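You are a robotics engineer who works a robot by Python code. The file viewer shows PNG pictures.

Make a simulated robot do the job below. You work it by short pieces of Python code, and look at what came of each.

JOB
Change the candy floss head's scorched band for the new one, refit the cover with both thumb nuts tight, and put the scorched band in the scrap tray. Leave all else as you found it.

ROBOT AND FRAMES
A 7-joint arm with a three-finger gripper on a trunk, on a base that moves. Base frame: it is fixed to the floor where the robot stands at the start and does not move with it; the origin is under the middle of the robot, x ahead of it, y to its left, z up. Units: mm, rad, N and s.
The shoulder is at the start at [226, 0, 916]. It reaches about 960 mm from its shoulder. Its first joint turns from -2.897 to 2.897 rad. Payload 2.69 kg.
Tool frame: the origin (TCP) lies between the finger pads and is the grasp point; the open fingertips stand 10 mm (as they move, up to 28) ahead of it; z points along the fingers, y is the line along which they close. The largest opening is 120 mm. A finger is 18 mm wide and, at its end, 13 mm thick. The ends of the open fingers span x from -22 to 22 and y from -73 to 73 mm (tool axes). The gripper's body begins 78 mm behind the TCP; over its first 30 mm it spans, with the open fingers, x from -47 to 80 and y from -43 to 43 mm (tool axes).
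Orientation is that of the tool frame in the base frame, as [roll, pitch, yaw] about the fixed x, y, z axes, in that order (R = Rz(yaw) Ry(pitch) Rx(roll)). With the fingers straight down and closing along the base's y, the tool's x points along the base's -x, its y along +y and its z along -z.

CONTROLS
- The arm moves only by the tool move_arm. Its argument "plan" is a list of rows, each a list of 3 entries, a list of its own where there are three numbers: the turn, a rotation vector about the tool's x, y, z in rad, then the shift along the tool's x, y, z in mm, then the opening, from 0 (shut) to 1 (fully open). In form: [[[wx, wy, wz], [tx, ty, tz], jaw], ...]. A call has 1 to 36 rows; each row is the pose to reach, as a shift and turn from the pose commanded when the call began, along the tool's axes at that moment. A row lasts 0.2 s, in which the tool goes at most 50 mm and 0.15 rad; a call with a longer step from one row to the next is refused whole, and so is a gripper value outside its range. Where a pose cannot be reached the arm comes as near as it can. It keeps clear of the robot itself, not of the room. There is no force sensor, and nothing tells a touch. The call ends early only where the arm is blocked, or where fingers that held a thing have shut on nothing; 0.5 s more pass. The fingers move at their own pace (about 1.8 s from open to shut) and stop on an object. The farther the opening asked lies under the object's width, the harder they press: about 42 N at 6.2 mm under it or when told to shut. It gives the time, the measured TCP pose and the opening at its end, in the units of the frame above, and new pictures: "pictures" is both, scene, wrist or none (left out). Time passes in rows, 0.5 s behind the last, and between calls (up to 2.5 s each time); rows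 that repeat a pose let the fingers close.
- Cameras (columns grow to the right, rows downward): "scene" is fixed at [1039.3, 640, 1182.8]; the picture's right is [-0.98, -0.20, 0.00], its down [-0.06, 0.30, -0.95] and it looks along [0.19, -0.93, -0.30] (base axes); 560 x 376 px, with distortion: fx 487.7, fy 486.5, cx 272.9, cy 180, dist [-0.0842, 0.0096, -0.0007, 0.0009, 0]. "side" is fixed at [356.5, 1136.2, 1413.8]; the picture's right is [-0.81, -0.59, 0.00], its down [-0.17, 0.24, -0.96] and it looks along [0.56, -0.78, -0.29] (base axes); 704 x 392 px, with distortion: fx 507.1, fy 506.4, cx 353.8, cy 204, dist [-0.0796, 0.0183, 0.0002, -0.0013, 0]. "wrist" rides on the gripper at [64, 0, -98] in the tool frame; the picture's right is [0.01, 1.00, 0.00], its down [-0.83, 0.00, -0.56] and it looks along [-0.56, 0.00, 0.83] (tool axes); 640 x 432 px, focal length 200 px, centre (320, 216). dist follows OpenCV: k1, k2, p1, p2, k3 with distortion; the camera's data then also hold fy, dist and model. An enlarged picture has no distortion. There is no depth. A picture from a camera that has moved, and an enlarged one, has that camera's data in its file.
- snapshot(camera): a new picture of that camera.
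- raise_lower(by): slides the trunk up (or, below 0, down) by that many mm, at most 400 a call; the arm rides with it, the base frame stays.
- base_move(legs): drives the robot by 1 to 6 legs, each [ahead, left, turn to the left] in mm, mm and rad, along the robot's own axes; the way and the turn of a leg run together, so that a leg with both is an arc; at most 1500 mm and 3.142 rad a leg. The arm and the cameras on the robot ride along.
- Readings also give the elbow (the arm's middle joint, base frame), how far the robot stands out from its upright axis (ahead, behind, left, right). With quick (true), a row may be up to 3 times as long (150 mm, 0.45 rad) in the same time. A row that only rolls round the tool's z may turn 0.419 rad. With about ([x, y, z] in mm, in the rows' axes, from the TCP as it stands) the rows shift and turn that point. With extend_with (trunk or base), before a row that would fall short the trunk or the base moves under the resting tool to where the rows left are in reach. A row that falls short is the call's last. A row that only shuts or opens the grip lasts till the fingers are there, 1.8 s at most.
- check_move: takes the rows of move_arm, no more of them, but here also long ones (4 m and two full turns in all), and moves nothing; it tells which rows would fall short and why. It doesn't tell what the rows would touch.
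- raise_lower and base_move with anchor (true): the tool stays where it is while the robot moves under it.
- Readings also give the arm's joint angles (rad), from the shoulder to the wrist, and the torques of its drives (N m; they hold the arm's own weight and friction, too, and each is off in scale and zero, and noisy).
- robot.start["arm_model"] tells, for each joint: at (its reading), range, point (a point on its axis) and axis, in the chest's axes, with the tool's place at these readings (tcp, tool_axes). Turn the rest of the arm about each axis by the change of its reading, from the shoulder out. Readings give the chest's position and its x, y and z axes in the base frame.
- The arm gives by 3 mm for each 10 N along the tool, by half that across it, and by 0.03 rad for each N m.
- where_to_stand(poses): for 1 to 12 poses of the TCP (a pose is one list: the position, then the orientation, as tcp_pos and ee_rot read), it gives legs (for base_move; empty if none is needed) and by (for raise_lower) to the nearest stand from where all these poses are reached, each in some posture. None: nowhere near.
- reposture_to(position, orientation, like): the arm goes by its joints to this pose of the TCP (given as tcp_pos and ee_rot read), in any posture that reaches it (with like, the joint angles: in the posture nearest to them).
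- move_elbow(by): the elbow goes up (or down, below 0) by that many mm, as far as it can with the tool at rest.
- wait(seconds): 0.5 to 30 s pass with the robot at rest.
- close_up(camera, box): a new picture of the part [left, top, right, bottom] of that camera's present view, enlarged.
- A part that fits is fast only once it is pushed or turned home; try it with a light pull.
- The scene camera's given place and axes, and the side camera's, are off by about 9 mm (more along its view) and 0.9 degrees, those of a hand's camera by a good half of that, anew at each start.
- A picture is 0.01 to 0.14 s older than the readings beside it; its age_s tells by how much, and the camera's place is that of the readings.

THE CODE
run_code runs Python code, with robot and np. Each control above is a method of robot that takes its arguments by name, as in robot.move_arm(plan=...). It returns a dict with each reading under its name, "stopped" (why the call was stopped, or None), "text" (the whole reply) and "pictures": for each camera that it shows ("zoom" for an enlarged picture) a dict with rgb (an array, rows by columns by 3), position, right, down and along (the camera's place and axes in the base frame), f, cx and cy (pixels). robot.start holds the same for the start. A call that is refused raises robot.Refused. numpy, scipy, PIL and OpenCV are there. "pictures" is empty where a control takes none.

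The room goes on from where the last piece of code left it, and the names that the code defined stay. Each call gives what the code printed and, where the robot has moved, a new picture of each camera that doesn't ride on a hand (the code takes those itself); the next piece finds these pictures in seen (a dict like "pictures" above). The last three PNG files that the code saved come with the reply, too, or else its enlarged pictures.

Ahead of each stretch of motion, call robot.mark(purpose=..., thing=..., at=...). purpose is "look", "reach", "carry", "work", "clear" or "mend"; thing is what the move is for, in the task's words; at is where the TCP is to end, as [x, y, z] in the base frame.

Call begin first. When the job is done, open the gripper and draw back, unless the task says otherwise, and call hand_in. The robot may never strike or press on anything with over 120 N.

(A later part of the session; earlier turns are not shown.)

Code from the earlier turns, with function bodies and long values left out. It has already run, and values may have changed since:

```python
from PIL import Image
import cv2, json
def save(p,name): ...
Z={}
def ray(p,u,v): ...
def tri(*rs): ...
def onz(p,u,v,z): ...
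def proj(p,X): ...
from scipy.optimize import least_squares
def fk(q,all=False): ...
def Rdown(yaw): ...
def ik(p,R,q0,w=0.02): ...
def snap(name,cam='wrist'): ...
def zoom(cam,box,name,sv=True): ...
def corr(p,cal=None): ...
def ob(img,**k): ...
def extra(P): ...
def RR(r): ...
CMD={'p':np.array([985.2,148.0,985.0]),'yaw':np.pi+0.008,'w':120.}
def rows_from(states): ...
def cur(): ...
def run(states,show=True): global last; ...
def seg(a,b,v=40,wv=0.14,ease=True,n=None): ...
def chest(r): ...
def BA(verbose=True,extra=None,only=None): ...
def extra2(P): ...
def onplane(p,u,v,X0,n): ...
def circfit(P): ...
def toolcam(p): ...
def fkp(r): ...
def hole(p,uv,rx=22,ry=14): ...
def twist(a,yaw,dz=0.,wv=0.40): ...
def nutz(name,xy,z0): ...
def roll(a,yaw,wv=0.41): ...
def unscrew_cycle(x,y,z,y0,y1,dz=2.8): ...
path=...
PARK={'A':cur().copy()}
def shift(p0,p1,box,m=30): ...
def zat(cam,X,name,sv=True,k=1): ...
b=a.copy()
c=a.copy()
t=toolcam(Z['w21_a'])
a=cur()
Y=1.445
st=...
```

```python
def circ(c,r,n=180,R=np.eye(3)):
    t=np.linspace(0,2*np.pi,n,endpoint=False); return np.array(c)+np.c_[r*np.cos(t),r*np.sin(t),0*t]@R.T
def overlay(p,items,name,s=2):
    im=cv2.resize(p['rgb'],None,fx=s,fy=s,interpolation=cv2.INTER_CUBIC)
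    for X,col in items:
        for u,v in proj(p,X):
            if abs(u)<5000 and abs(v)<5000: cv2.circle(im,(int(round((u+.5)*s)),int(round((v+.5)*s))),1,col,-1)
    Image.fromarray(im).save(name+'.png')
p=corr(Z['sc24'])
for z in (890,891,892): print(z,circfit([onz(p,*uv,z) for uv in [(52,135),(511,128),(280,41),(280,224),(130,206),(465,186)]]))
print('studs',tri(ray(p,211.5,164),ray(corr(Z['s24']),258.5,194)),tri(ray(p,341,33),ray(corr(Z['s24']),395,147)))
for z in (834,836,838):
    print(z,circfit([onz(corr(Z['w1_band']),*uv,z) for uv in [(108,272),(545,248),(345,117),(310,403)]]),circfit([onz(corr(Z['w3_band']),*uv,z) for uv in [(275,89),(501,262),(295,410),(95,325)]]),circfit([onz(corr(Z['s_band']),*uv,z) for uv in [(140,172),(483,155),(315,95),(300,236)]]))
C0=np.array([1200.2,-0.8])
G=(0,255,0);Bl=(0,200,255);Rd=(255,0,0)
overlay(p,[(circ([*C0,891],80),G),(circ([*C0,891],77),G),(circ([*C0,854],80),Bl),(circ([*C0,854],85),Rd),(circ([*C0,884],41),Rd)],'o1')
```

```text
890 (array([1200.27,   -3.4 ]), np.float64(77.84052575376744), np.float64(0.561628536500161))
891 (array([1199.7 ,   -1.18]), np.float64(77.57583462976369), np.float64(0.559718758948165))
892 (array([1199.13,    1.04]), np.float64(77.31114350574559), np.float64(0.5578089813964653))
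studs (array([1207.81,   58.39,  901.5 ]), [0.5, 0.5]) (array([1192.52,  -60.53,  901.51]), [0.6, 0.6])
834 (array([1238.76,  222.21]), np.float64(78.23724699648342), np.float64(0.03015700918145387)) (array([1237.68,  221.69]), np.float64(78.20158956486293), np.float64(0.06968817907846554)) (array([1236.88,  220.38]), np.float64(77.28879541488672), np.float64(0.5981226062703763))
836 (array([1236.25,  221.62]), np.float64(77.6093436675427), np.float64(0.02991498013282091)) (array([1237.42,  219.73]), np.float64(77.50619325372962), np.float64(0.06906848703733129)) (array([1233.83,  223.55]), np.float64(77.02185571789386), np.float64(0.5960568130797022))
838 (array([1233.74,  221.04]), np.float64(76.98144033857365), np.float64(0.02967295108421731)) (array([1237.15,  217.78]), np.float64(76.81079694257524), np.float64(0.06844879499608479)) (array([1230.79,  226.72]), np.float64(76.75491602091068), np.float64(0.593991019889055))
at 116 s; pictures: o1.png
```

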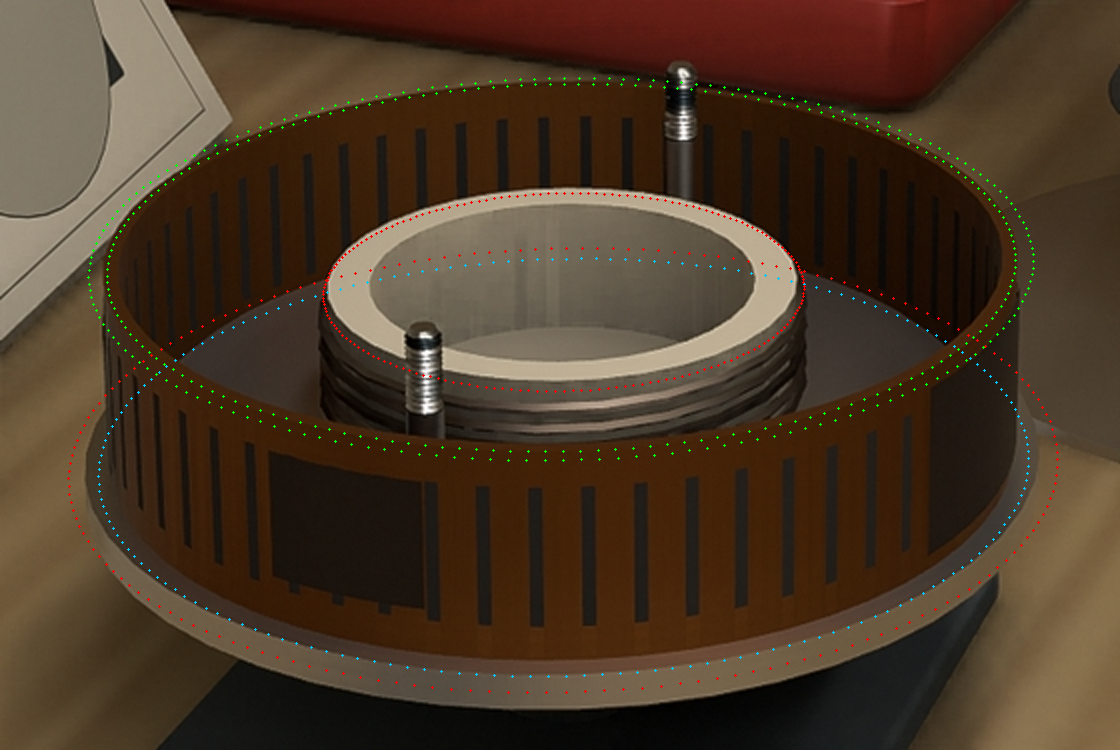

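```python
robot.mark(purpose='clear',thing='cover',at=[1085,-200,875])
a=cur(); a[4]=55; b=a.copy(); b[2]+=12; c=a.copy(); c[2]+=42
r=run([a,b,c]); zat('scene',[1085,-200,812],'sc25c',False,k=1.3)
robot.mark(purpose='reach',thing='scorched band',at=[1125,7.8,893])
r=run(path([cur(),[1088,-185,925,Y,40],[1105,-90,958,Y,26],[1122,-5,955,Y,26],[1125,7.8,932,Y,26]],v=36))
snap('w26'); zoom('scene',[183,190,325,290],'sc26'); zoom('wrist',[260,110,420,230],'w26_a')
```

```text
t 117.5 cmd [1085.   -200.    874.8     1.45   55.  ] err [ 1.4  1.3 -0.8] rot mrad [1. 1. 4.] w 54.9 
   q [1.251, 1.817, -1.143, 2.136, -1.122, 1.78, -0.454] tau [0.13, 19.3, 7.7, -1.93, 0.04, 0.14, -0.26]
t 119.5 cmd [1125.      7.8   932.      1.45   26.  ] err [ 2.1  2.3 -0.9] rot mrad [-1.  2.  4.] w 27.2 
   q [0.646, 2.028, -1.243, 1.81, -1.038, 1.749, -0.152] tau [0.5, 19.38, 8.15, -2.37, -0.14, 0.05, -0.27]
at 119 s; pictures: scene, side, w26.png, sc26.png, w26_a.png
```

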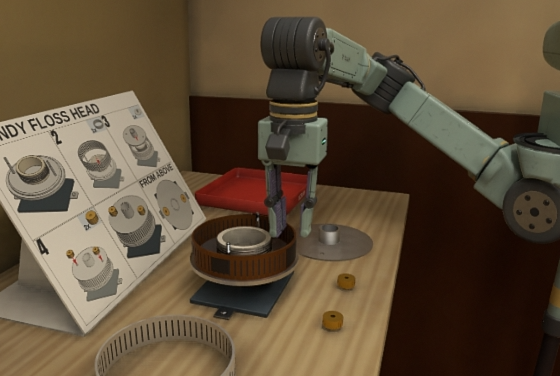

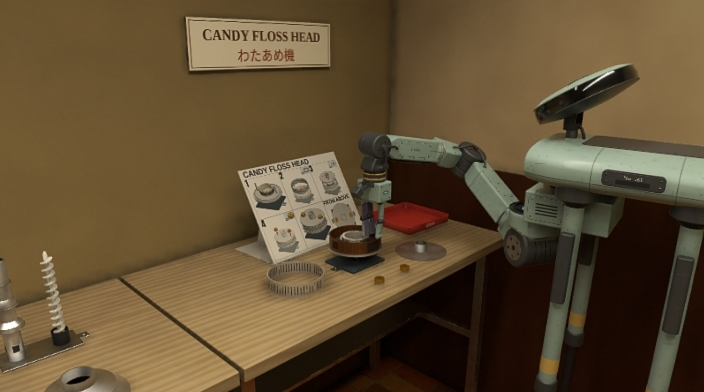

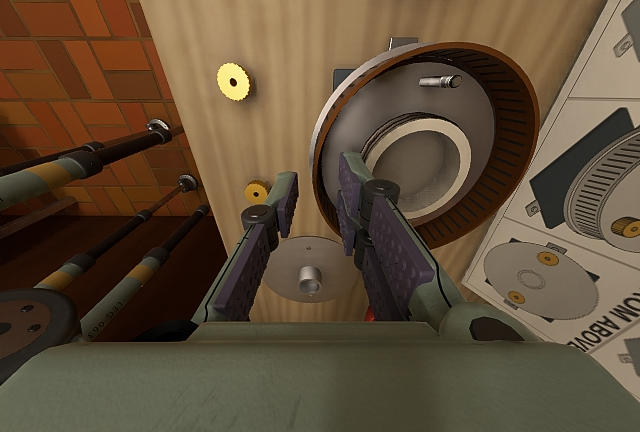

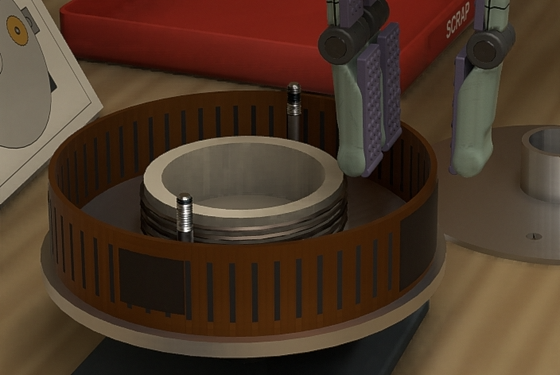

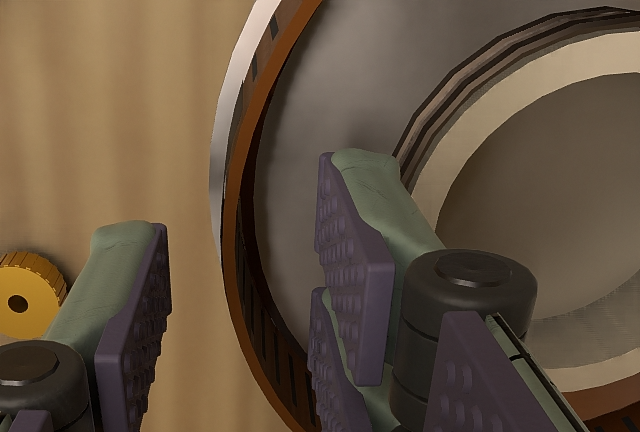

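```python
Z['w26'].update(cam='wrist')
t=toolcam(Z['w26']); ta=toolcam(Z['w26_a'])
cf=circfit([onz(t,*uv,40.2) for uv in [(540,115),(463,41.5)]]+[onz(ta,*uv,40.2) for uv in [(221,240),(296,10),(280,415)]]); print(cf)
off=Rdown(Y)@[cf[0][0],cf[0][1]-74.6,0]; print(off)
if np.linalg.norm(off)<4:
    a=cur(); a[:2]+=off[:2]; a[2]=893
    r=run(seg(cur(),a,v=14))
    zoom('wrist',[290,20,620,300],'w27_ref')
    zoom('scene',[183,190,325,290],'sc27')
```

```text
(array([-1.05, 73.63]), np.float64(77.92381785031694), np.float64(0.15082891085404884))
[-1.1  -0.92 -0.  ]
t 120.8 cmd [1123.9     6.88  893.      1.45   26.  ] err [ 0.1   1.32 -0.8 ] rot mrad [2. 0. 4.] w 27.2 
   q [0.665, 1.983, -1.29, 1.89, -1.087, 1.686, -0.127] tau [0.07, 19.72, 8.38, -2.22, -0.17, -0.01, -0.2]
at 121 s; pictures: scene, side, w27_ref.png, sc27.png
```

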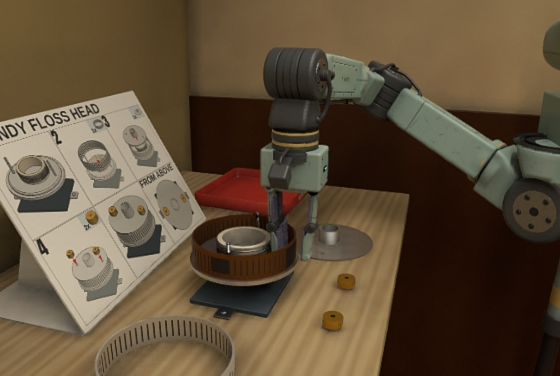

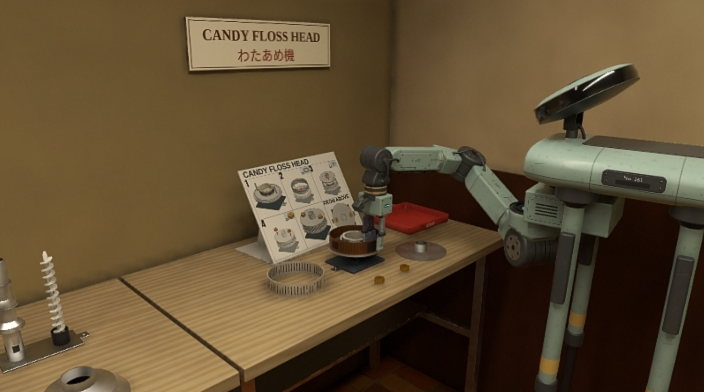

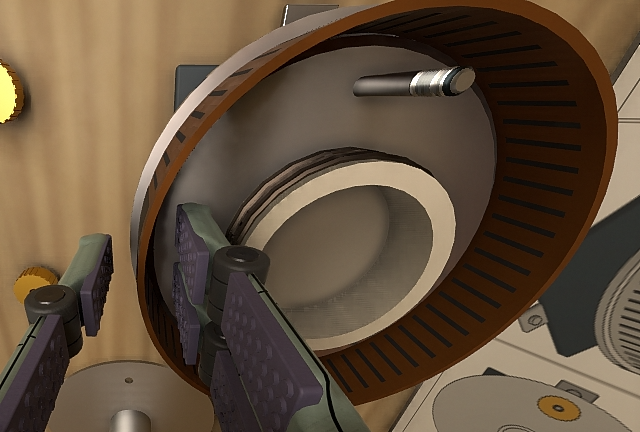

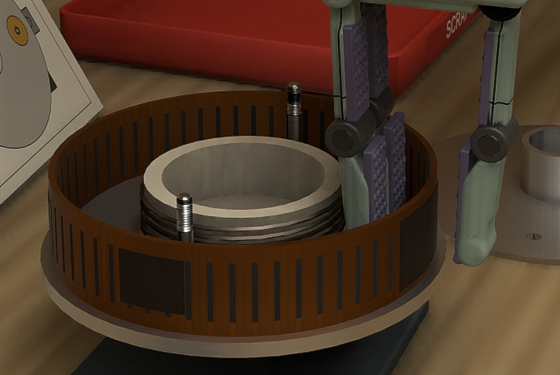

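```python
robot.mark(purpose='carry',thing='scorched band',at=[1200,-417,840])
a=cur(); a[4]=0
r=run([a]); BAND0=cur().copy()
WB=[280,0,640,243]
zoom('wrist',WB,'w28_ref',False); zoom('scene',[183,190,325,290],'sc28',False); zoom('side',[300,195,420,275],'s28',False)
r=run([a+[0,0,dz,0,0] for dz in (3,8,15)])
zoom('wrist',WB,'w29'); zoom('scene',[183,190,325,290],'sc29'); zoom('side',[300,195,420,275],'s29')
```

```text
t 121.9 cmd [1123.9     6.88  893.      1.45    0.  ] err [ 0.1   1.42 -0.9 ] rot mrad [2. 0. 4.] w 5.2 
   q [0.665, 1.983, -1.29, 1.89, -1.089, 1.684, -0.127] tau [0.58, 20.93, 8.39, -2.1, -0.08, 0.07, -0.25]
t 122.9 cmd [1123.9     6.88  908.      1.45    0.  ] err [ 1.1   2.02 -1.1 ] rot mrad [2. 1. 4.] w 5.2 
   q [0.66, 2.0, -1.269, 1.862, -1.066, 1.709, -0.134] tau [1.05, 21.16, 8.85, -2.79, 0.05, 0.15, -0.28]
at 123 s; pictures: scene, side, w29.png, sc29.png, s29.png
```

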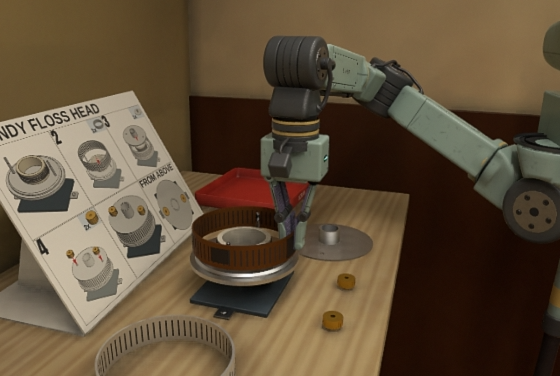

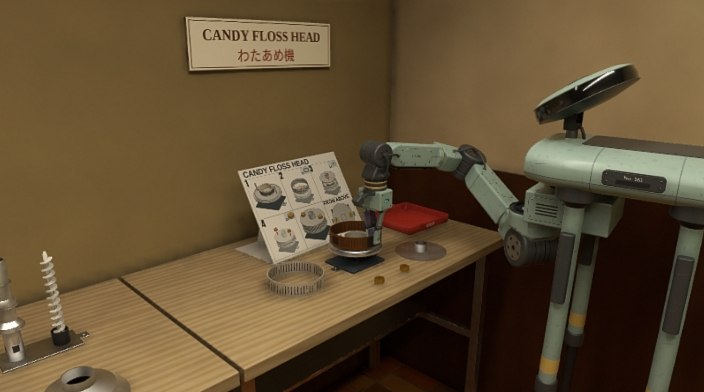

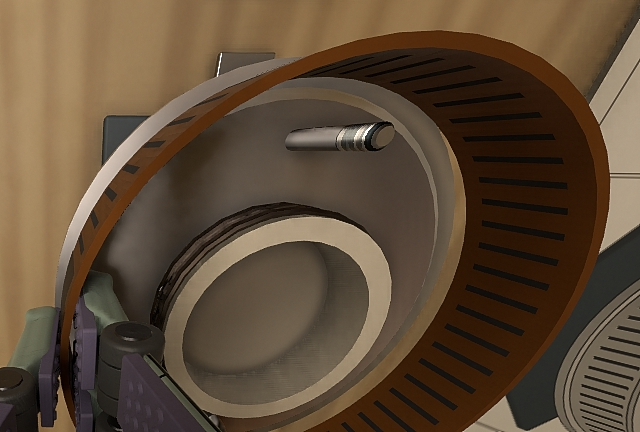

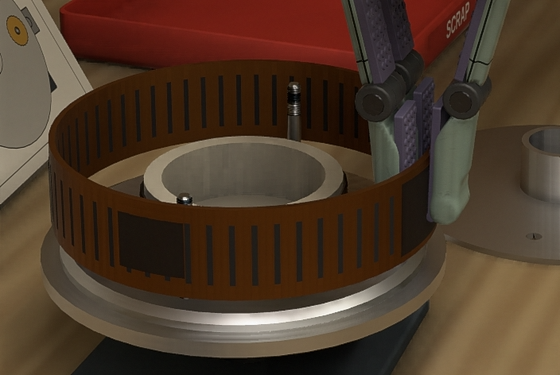

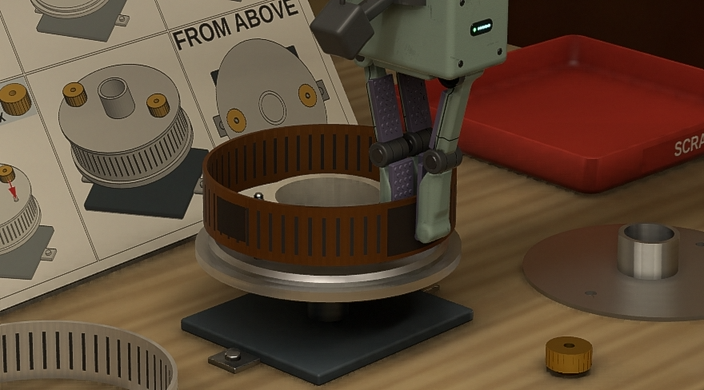

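```python
x,y=CMD['p'][:2]
r=run(path([cur(),[x,y,950,Y,0],[x+2,y-15,972,Y,0],[1145,-170,972,Y,0],[1185,-360,945,Y,0],[1199,-415,905,Y,0],[1199.5,-418,880,Y,0]],v=36))
snap('w30'); zoom('scene',[183,140,325,235],'sc30'); zoom('side',[350,175,470,245],'s30')
zoom('scene',[183,205,305,290],'sc30h',False); zoom('side',[300,195,420,275],'s30h',False)
```

```text
t 126.5 cmd [1199.5  -418.    880.      1.45    0.  ] err [-0.2  3.4 -2.1] rot mrad [2. 1. 4.] w 5.2 
   q [1.304, 1.859, -1.36, 1.513, -1.286, 1.789, -1.169] tau [0.07, 27.48, 9.29, -1.0, 0.14, 0.13, -0.29]
at 127 s; pictures: scene, side, w30.png, sc30.png, s30.png
```

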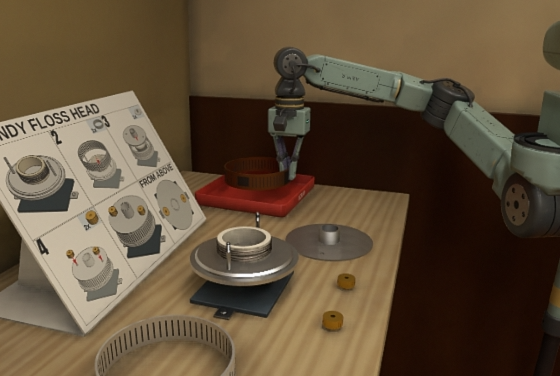

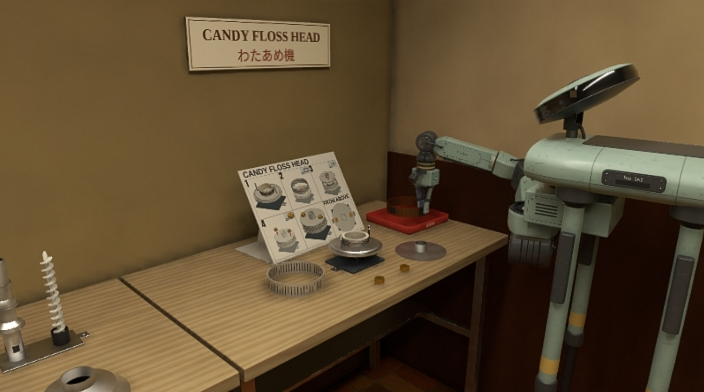

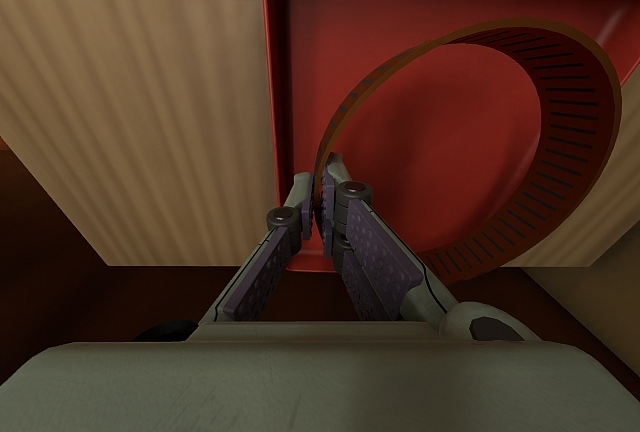

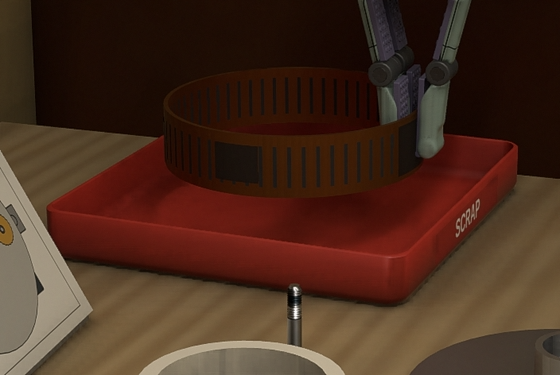

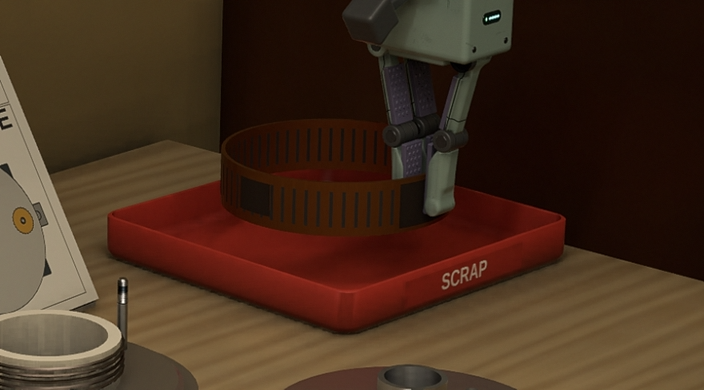

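```python
Z['w30'].update(cam='wrist'); t=toolcam(Z['w30']); print([onz(t,*uv,48.5) for uv in [(267,5),(279,200),(310,270),(632,75)]])
r=run([np.array([1202,-419.5,z,Y,0.]) for z in (870,856,847,842,839.3)])
zoom('scene',[183,140,325,235],'sc31'); zoom('side',[350,175,470,245],'s31'); zoom('wrist',WB,'w31')
```

```text
[array([ 91.84, -26.77,  48.5 ]), array([-23.84, -33.35,  48.5 ]), array([-110.11,   -9.43,   48.5 ]), array([ 62.74, 189.36,  48.5 ])]
t 127.7 cmd [1202.   -419.5   839.3     1.45    0.  ] err [2.  1.8 2. ] rot mrad [ 0. -5.  2.] w 5.2 
   q [1.311, 1.808, -1.403, 1.548, -1.333, 1.735, -1.162] tau [0.29, 25.64, 8.01, -0.62, -0.23, 0.24, -0.29]
at 128 s; pictures: scene, side, sc31.png, s31.png, w31.png
```

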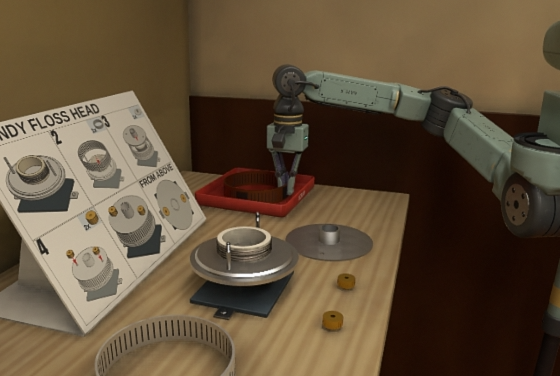

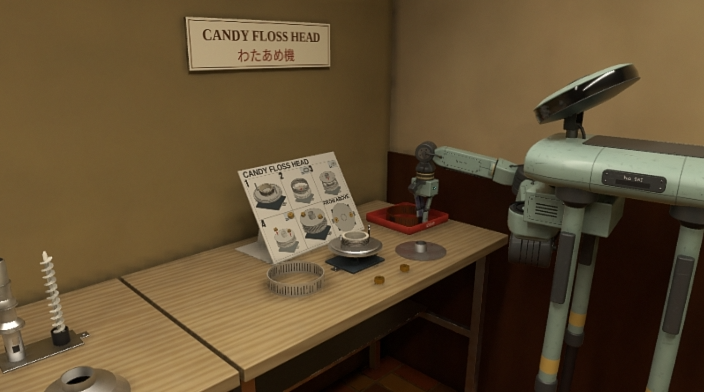

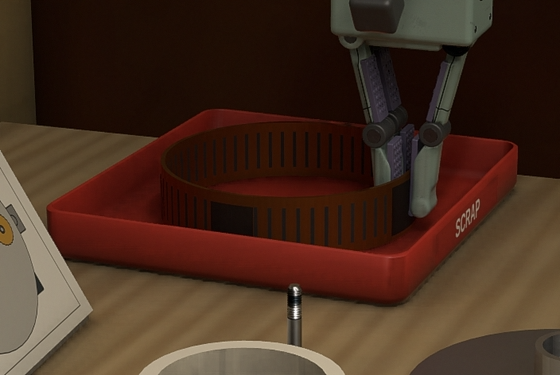

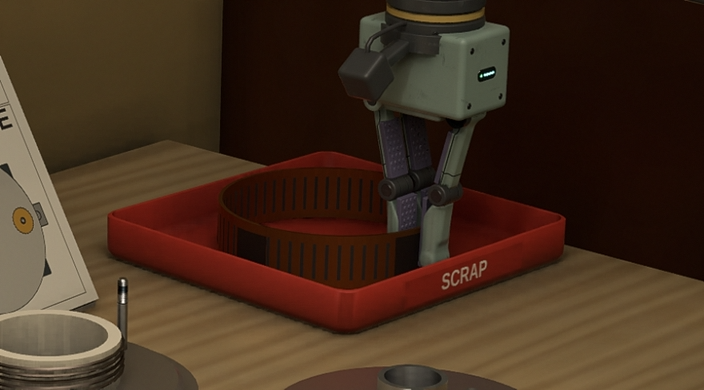

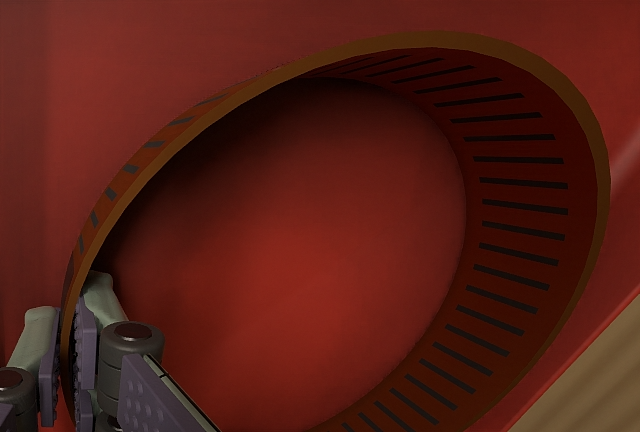

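```python
robot.mark(purpose='clear',thing='scorched band',at=[1202,-419.5,890])
a=cur(); a[4]=24; a[2]+=1
r=run([np.r_[cur()[:4],24],a+[0,0,12,0,0],a+[0,0,34,0,0],a+[0,0,52,0,0]])
robot.mark(purpose='reach',thing='new band',at=[1161.7,229.1,837])
r=run(path([cur(),[1196,-380,935,Y,24],[1175,-180,968,Y,24],[1165,60,968,Y,24],[1162,205,935,Y,24],[1161.7,229.1,878,Y,24]],v=44))
snap('w32'); zoom('wrist',[280,20,580,260],'w32_a'); zoom('side',[250,215,380,305],'s32')
```

```text
t 129.4 cmd [1202.   -419.5   892.3     1.45   24.  ] err [ 3.   3.2 -1.1] rot mrad [ 0. -5.  4.] w 23.8 
   q [1.288, 1.876, -1.351, 1.471, -1.279, 1.806, -1.187] tau [0.43, 26.4, 8.65, -0.63, -0.09, 0.03, -0.22]
t 133.5 cmd [1161.7   229.1   878.      1.45   24.  ] err [ 0.9  2.9 -0.2] rot mrad [-2. -4.  4.] w 23.8 
   q [-0.03, 1.953, -1.532, 1.302, -1.211, 1.703, -0.077] tau [0.74, 27.58, 8.08, -1.5, -0.11, 0.03, -0.28]
at 134 s; pictures: scene, side, w32.png, w32_a.png, s32.png
```

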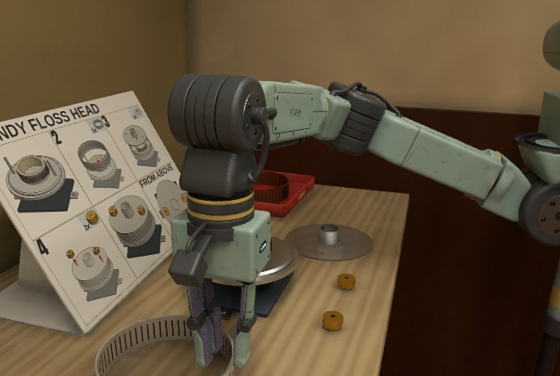

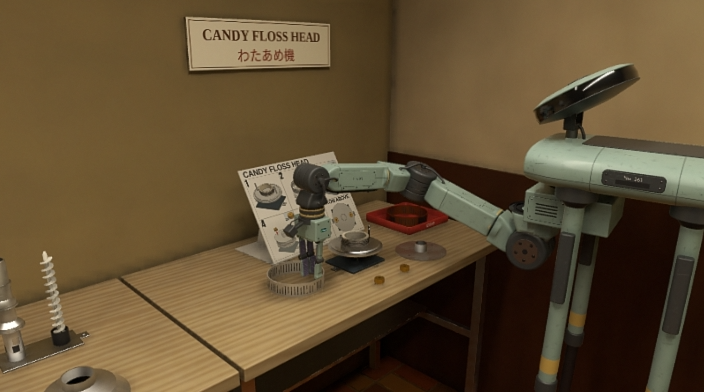

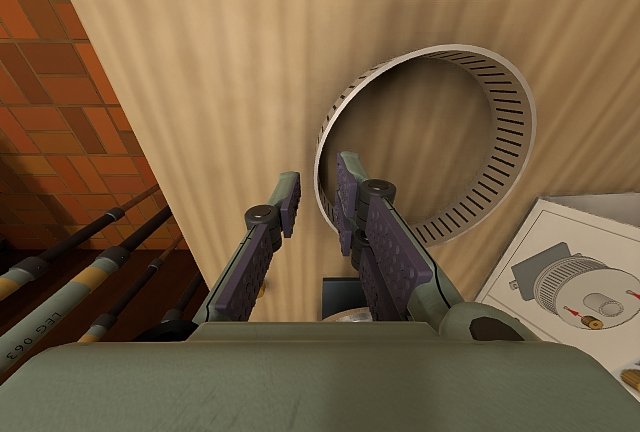

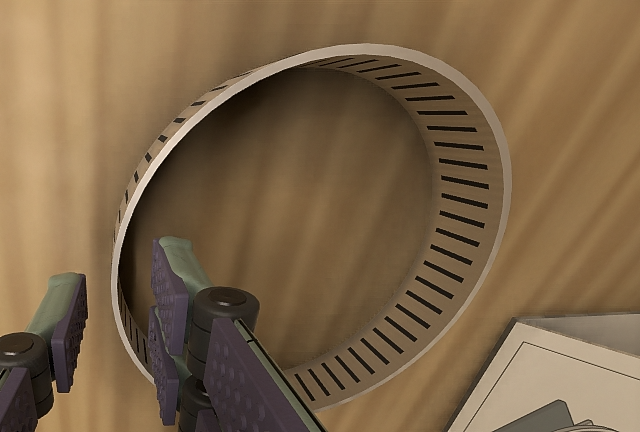

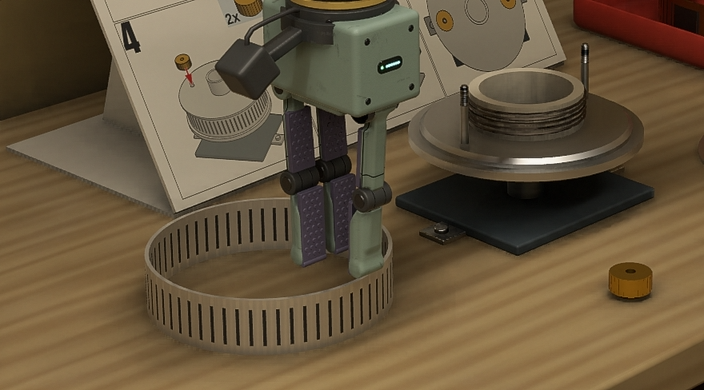

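```python
ta=toolcam(Z['w32_a'])
cf=circfit([onz(ta,*uv,42.5) for uv in [(111,278),(512,182),(366,43.5),(312,410.5),(155,384)]]); print(cf)
off=Rdown(Y)@[cf[0][0],cf[0][1]-74.6,0]; print(off)
if np.linalg.norm(off)<4:
    a=cur(); a[:2]+=off[:2]; a[2]=837
    st=seg(cur(),a,v=14); a=a.copy(); a[4]=0
    r=run(st+[a]); zoom('wrist',WB,'w33',False)
    if 3<r['width']<8:
        robot.mark(purpose='carry',thing='new band',at=[1124,7,893])
        x,y=a[:2]; X,Yy=BAND0[:2]
        r=run(path([a,[x,y,868,Y,0],[x-2,y-12,940,Y,0],[x-9,y-55,968,Y,0],[X+4,Yy+25,968,Y,0],[X,Yy,954,Y,0]],v=34))
        zoom('wrist',WB,'w34'); zoom('scene',[183,170,325,290],'sc34'); zoom('side',[300,185,420,275],'s34')
```

```text
(array([-0.98, 73.76]), np.float64(77.28537317668228), np.float64(0.39735865096224326))
[-0.96 -0.87 -0.  ]
t 135.8 cmd [1160.74  228.23  837.      1.45    0.  ] err [-0.14  3.27 -1.6 ] rot mrad [ 0. -5.  4.] w 5.3 
   q [-0.007, 1.904, -1.564, 1.375, -1.246, 1.639, -0.045] tau [0.63, 28.6, 8.91, -1.56, 0.02, 0.1, -0.25]
t 138.2 cmd [1123.9     6.88  954.      1.45    0.  ] err [-0.6   1.02  0.3 ] rot mrad [ 1. -3.  4.] w 5.3 
   q [0.632, 2.014, -1.182, 1.782, -1.04, 1.817, -0.133] tau [0.11, 21.5, 8.05, -2.63, 0.04, 0.12, -0.24]
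at 138 s; pictures: scene, side, w34.png, sc34.png, s34.png
```

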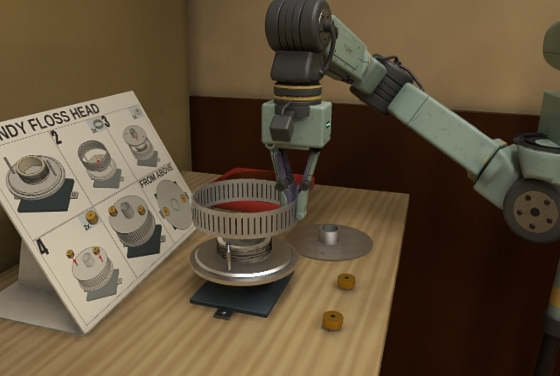

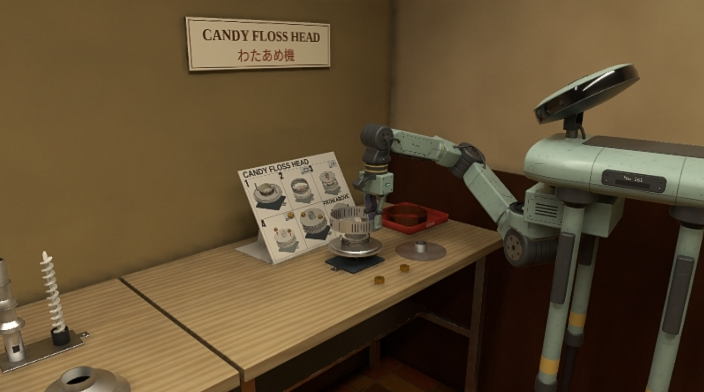

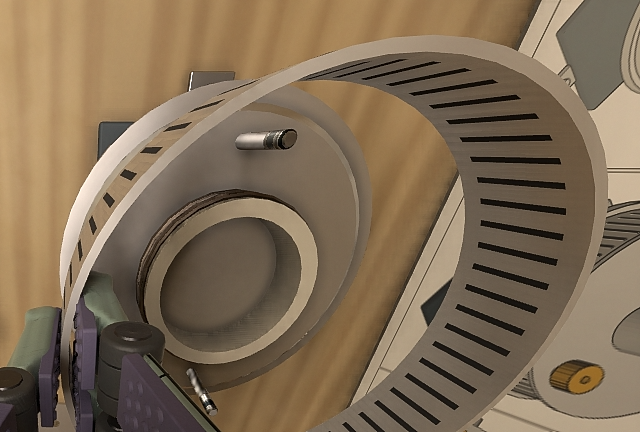

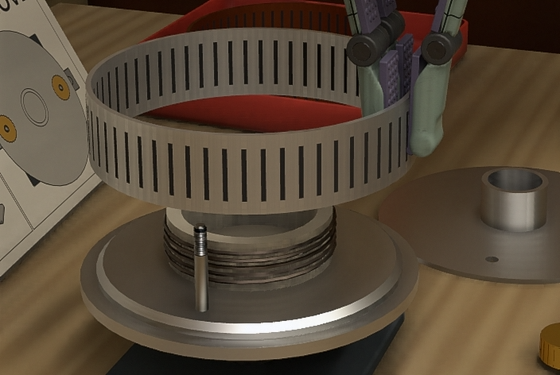

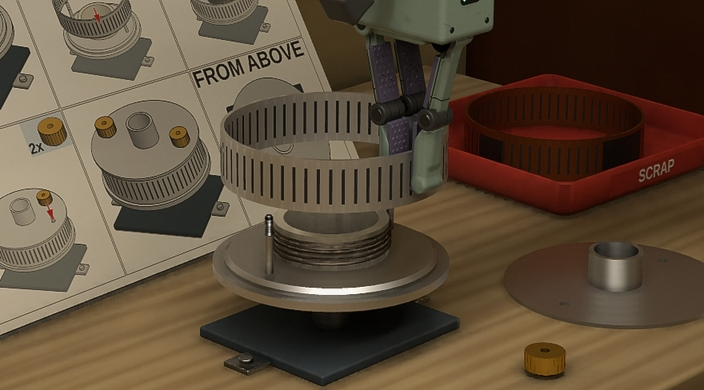

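```python
r=run(seg(cur(),[X,Yy+0.8,906,Y,0],v=16))
zoom('wrist',WB,'w35'); zoom('scene',[183,190,325,290],'sc35'); zoom('side',[300,195,420,275],'s35',False)
from scipy.ndimage import map_coordinates, gaussian_filter
def edges(p,cam,c,rad,span=1.5,n=120,R=np.eye(3)):
    """strongest colour edge across a 3D circle; gives pixel points and strengths"""
    im=gaussian_filter(p['rgb'].astype(float),(0.8,0.8,0)); rs=np.linspace(-span,span,41)
    UV=np.stack([proj(cam,circ(c,rad+d,n,R)) for d in rs],1); H,Wd=im.shape[:2]
    ok=((UV[...,0]>1)&(UV[...,0]<Wd-2)&(UV[...,1]>1)&(UV[...,1]<H-2)).all(1)
    V=np.stack([map_coordinates(im[...,k],[UV[...,1],UV[...,0]],order=3,mode='nearest') for k in range(3)],-1)
    g=np.linalg.norm(np.gradient(V,axis=1),axis=2)/np.linalg.norm(UV[:,1]-UV[:,0],axis=1)[:,None]; j=g.argmax(1); s=g.max(1); ok&=(j>0)&(j<40)&(s>3)
    return UV[np.arange(n),j][ok]
def fitring(p,cam,c,rad,freer=True,spans=(2.0,1.2,0.8)):
    c=np.array(c,float)
    for sp in spans:
        uv=edges(p,cam,c,rad,sp); P=np.array([onz(cam,*q,c[2]) for q in uv])[:,:2]
        s=least_squares(lambda x:np.linalg.norm(P-x[:2],axis=1)-(x[2] if freer else rad),[*c[:2],rad],loss='cauchy',f_scale=0.15)
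        c[:2]=s.x[:2]; rad=s.x[2] if freer else rad
    return c,round(float(rad),2),int((np.abs(s.fun)<0.3).sum()),len(P)
for k,zt in [('w28_ref',892.1),('w29',907),('w35',905.2)]:
    t=toolcam(Z[k]); a=fitring(Z[k],t,[0,74.6,1.2],77.7); b=fitring(Z[k],t,[0,74.6,zt-886],40); c=fitring(Z[k],t,[0,74.6,zt-886],32.5)
    print(k,'band',a,'heater',b,c)
overlay(t,[(circ(*a[:2]),G),(circ(*b[:2]),Rd),(circ(*c[:2]),Rd)],'o2')
```

```text
t 139.6 cmd [1123.9     7.68  906.      1.45    0.  ] err [ 1.2   1.42 -1.8 ] rot mrad [ 1. -3.  4.] w 5.3 
   q [0.641, 1.955, -1.246, 1.868, -1.103, 1.744, -0.108] tau [0.99, 20.31, 8.39, -1.99, -0.17, 0.01, -0.21]
w28_ref band (array([ 0.39, 74.99,  1.2 ]), 77.96, 68, 74) heater (array([ 1.66, 74.92,  6.1 ]), 39.83, 89, 97) (array([ 1.68, 74.92,  6.1 ]), 32.76, 120, 120)
w29 band (array([ 0.59, 74.77,  1.2 ]), 77.67, 67, 73) heater (array([ 0.88, 75.28, 21.  ]), 39.83, 111, 119) (array([ 0.89, 75.27, 21.  ]), 32.77, 120, 120)
w35 band (array([ 0.02, 74.78,  1.2 ]), 77.57, 65, 69) heater (array([-1.1 , 75.85, 19.2 ]), 40.16, 100, 111) (array([-1.12, 75.87, 19.2 ]), 33.06, 120, 120)
at 140 s; pictures: scene, side, w35.png, sc35.png, o2.png
```

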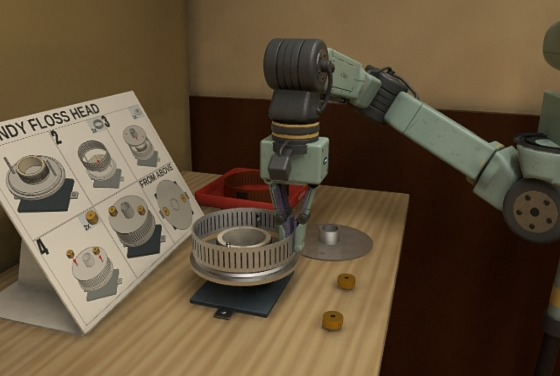

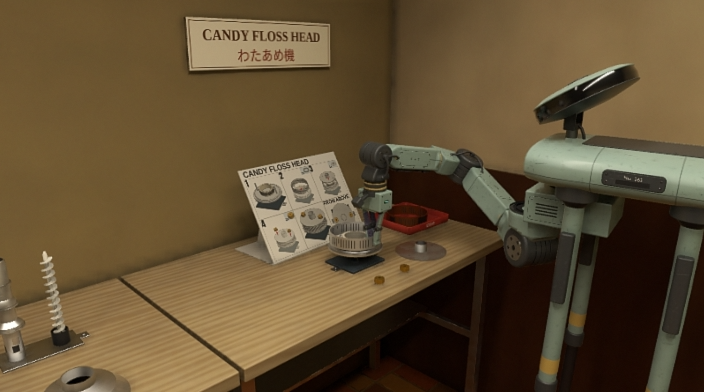

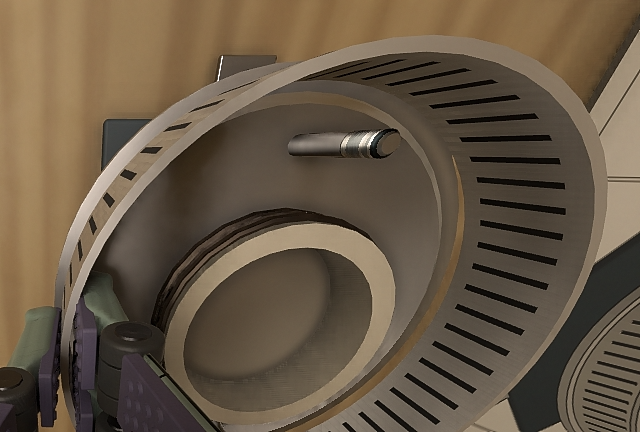

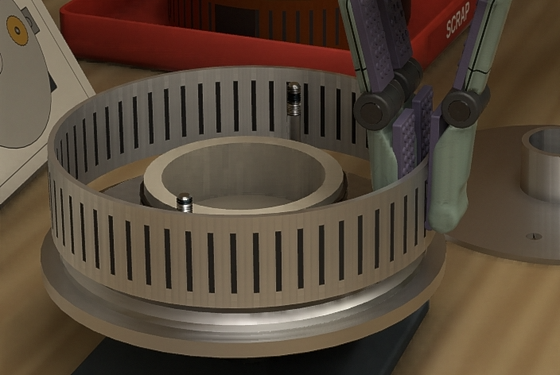

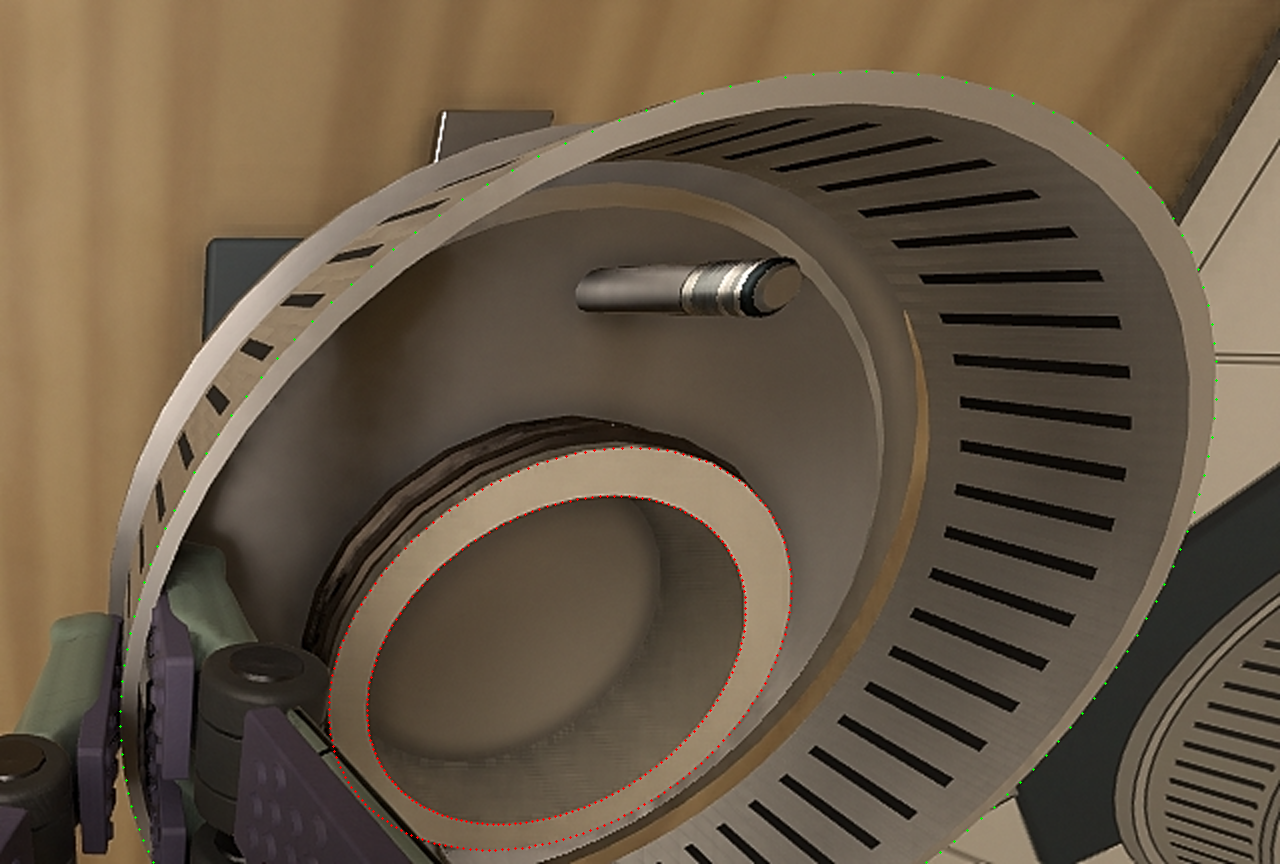

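```python
r=run([np.array([X,Yy+0.1,z,Y,0.]) for z in (901,897,894,891.5)])
zoom('wrist',WB,'w36'); zoom('scene',[183,190,325,290],'sc36'); zoom('side',[300,195,420,275],'s36')
k='w36'; t=toolcam(Z[k]); print(fitring(Z[k],t,[0,74.6,1.2],77.7),fitring(Z[k],t,[0,74.6,6],40))
```

```text
t 140.6 cmd [1123.9     6.98  891.5     1.45    0.  ] err [0.3  2.52 1.1 ] rot mrad [ 0. -7.  2.] w 5.3 
   q [0.646, 1.941, -1.264, 1.892, -1.124, 1.723, -0.101] tau [0.03, 18.57, 6.37, -1.56, 0.08, 0.11, -0.27]
(array([-0.1 , 74.91,  1.2 ]), 77.74, 64, 69) (array([ 0.44, 74.97,  6.  ]), 39.62, 85, 91)
at 141 s; pictures: scene, side, w36.png, sc36.png, s36.png
```

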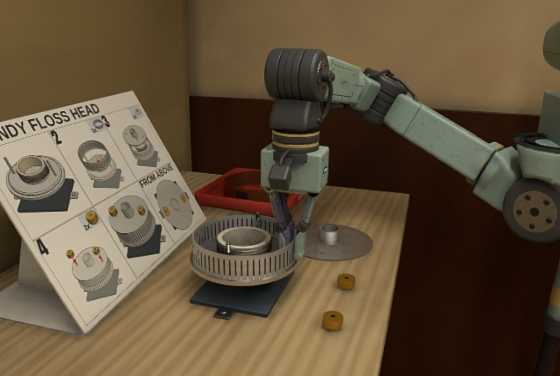

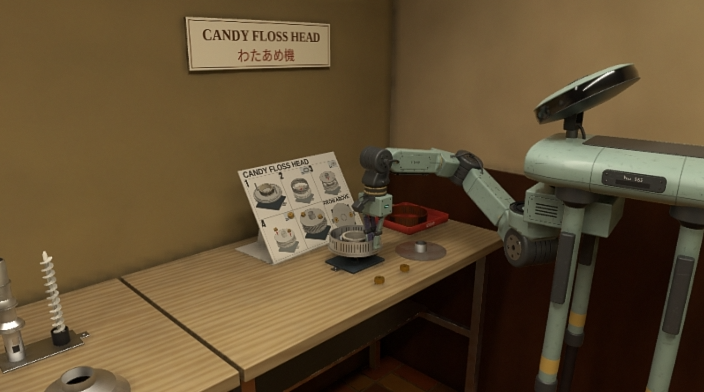

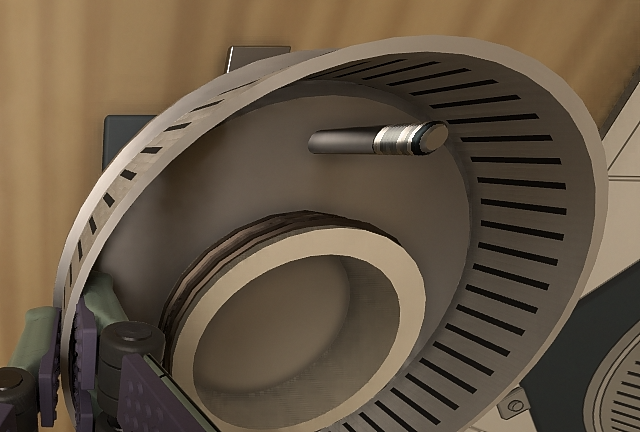

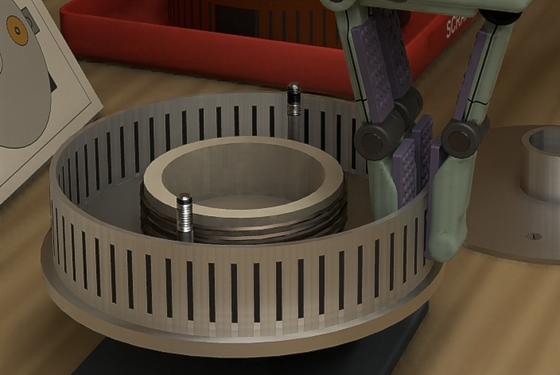

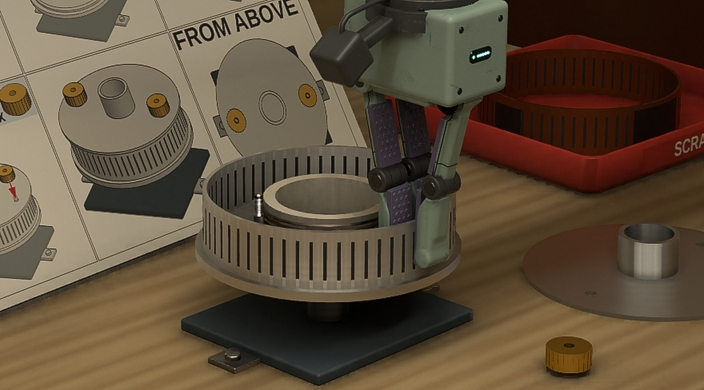

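```python
robot.mark(purpose='clear',thing='new band',at=[1124,7,945])
a=cur(); a[4]=24
r=run([a,a+[0,0,12,0,0],a+[0,0,34,0,0],a+[0,0,52,0,0]])
robot.mark(purpose='reach',thing='cover',at=[1085,-200,834])
r=run(path([cur(),[1118,-25,955,Y,36],[1095,-150,945,Y,56],[1085.5,-196,905,Y,56],[1085,-200,865,Y,56]],v=36)+[np.array([1085,-200,z,Y,56.]) for z in (850,839,833.8)])
zoom('scene',[183,205,305,290],'sc37'); zoom('side',[300,195,420,275],'s37',False); zoom('wrist',[230,60,410,260],'w37_a')
for k in ['sc24','sc37','s24','s37']: print(k,fitring(Z[k],corr(Z[k]),[1199.8,-0.9,891],77.5))
print('tube',fitring(Z['w37_a'],toolcam(Z['w37_a']),[0,0,7.5],16.5),fitring(Z['w21_a'],toolcam(Z['w21_a']),[0,0,7.5],16.5))
```

```text
t 142.3 cmd [1123.9     6.98  943.5     1.45   24.  ] err [0.4  1.32 0.2 ] rot mrad [0. 3. 2.] w 24.0 
   q [0.634, 2.002, -1.196, 1.796, -1.051, 1.805, -0.131] tau [0.26, 20.56, 8.1, -2.07, 0.06, 0.16, -0.22]
t 144.9 cmd [1085.   -200.    833.8     1.45   56.  ] err [1.  2.3 0.1] rot mrad [3. 3. 2.] w 56.4 
   q [1.265, 1.784, -1.23, 2.19, -1.192, 1.712, -0.45] tau [0.56, 18.74, 8.07, -1.39, -0.03, 0.02, -0.24]
sc24 (array([1200.4 ,   -1.45,  891.  ]), 77.57, 100, 106)
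sc37 (array([1199.84,   -1.35,  891.  ]), 77.61, 106, 112)
s24 (array([1198.98,    0.72,  891.  ]), 77.16, 59, 89)
s37 (array([1200.34,   -0.9 ,  891.  ]), 76.12, 40, 70)
tube (array([-0.28, -0.81,  7.5 ]), 16.81, 119, 120) (array([-0.41,  0.25,  7.5 ]), 16.77, 118, 118)
at 145 s; pictures: scene, side, sc37.png, w37_a.png
```

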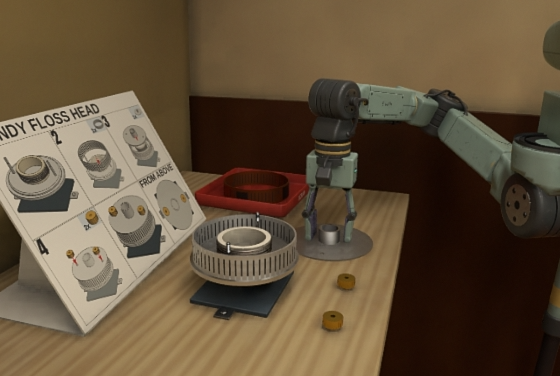

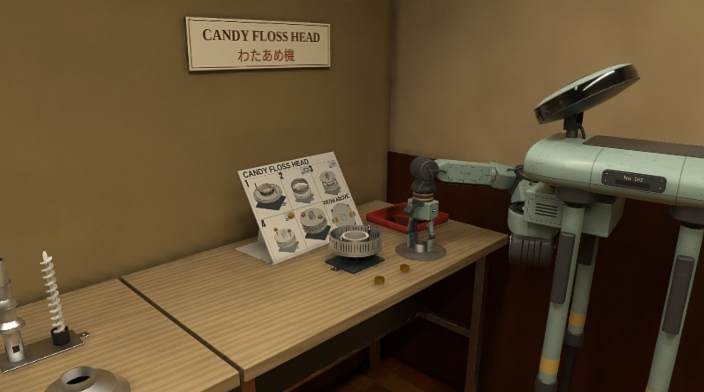

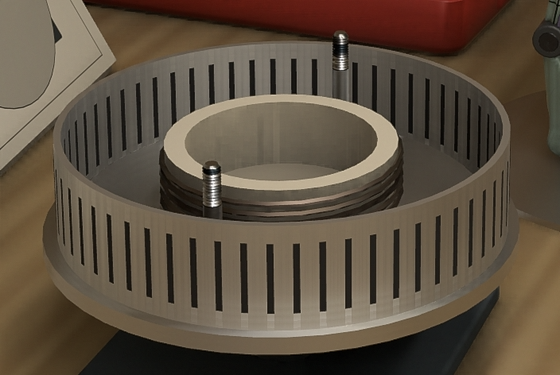

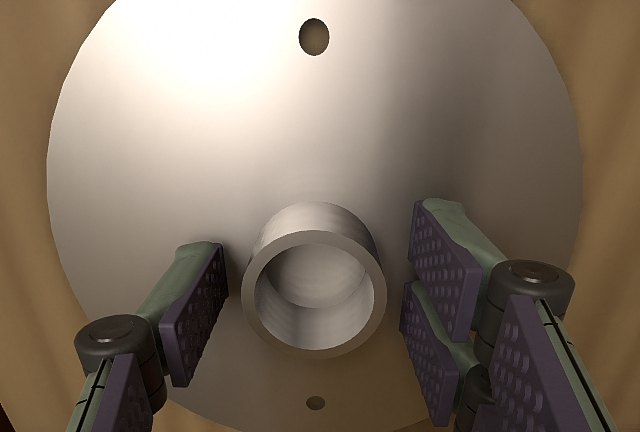

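```python
robot.mark(purpose='carry',thing='cover',at=[1199,-1.1,926])
a=cur(); a[4]=28
st=[a]+path([a,[1085,-200,860,Y,28],[1090,-190,925,Y,28],[1118,-140,962,Y,28],[1185,-24,964,Y,28],[1198.8,-1.3,950,Y,28]],v=34)+[np.array([1198.8,-1.3,z,Y,28.]) for z in (944,941)]
r=run(st)
H1=[266,40,374,113];H2=[266,205,374,278]
zoom('wrist',H1,'w38_h1'); zoom('wrist',H2,'w38_h2'); zoom('scene',[185,190,280,255],'sc38'); zoom('side',[310,195,400,255],'s38',False)
```

```text
t 148.6 cmd [1198.8    -1.3   941.      1.45   28.  ] err [-0.5  3.4 -0.1] rot mrad [1. 1. 2.] w 38.0 
   q [0.56, 2.009, -1.316, 1.56, -1.121, 1.805, -0.326] tau [0.31, 24.03, 8.87, -2.29, -0.05, 0.02, -0.26]
at 149 s; pictures: scene, side, w38_h1.png, w38_h2.png, sc38.png
```

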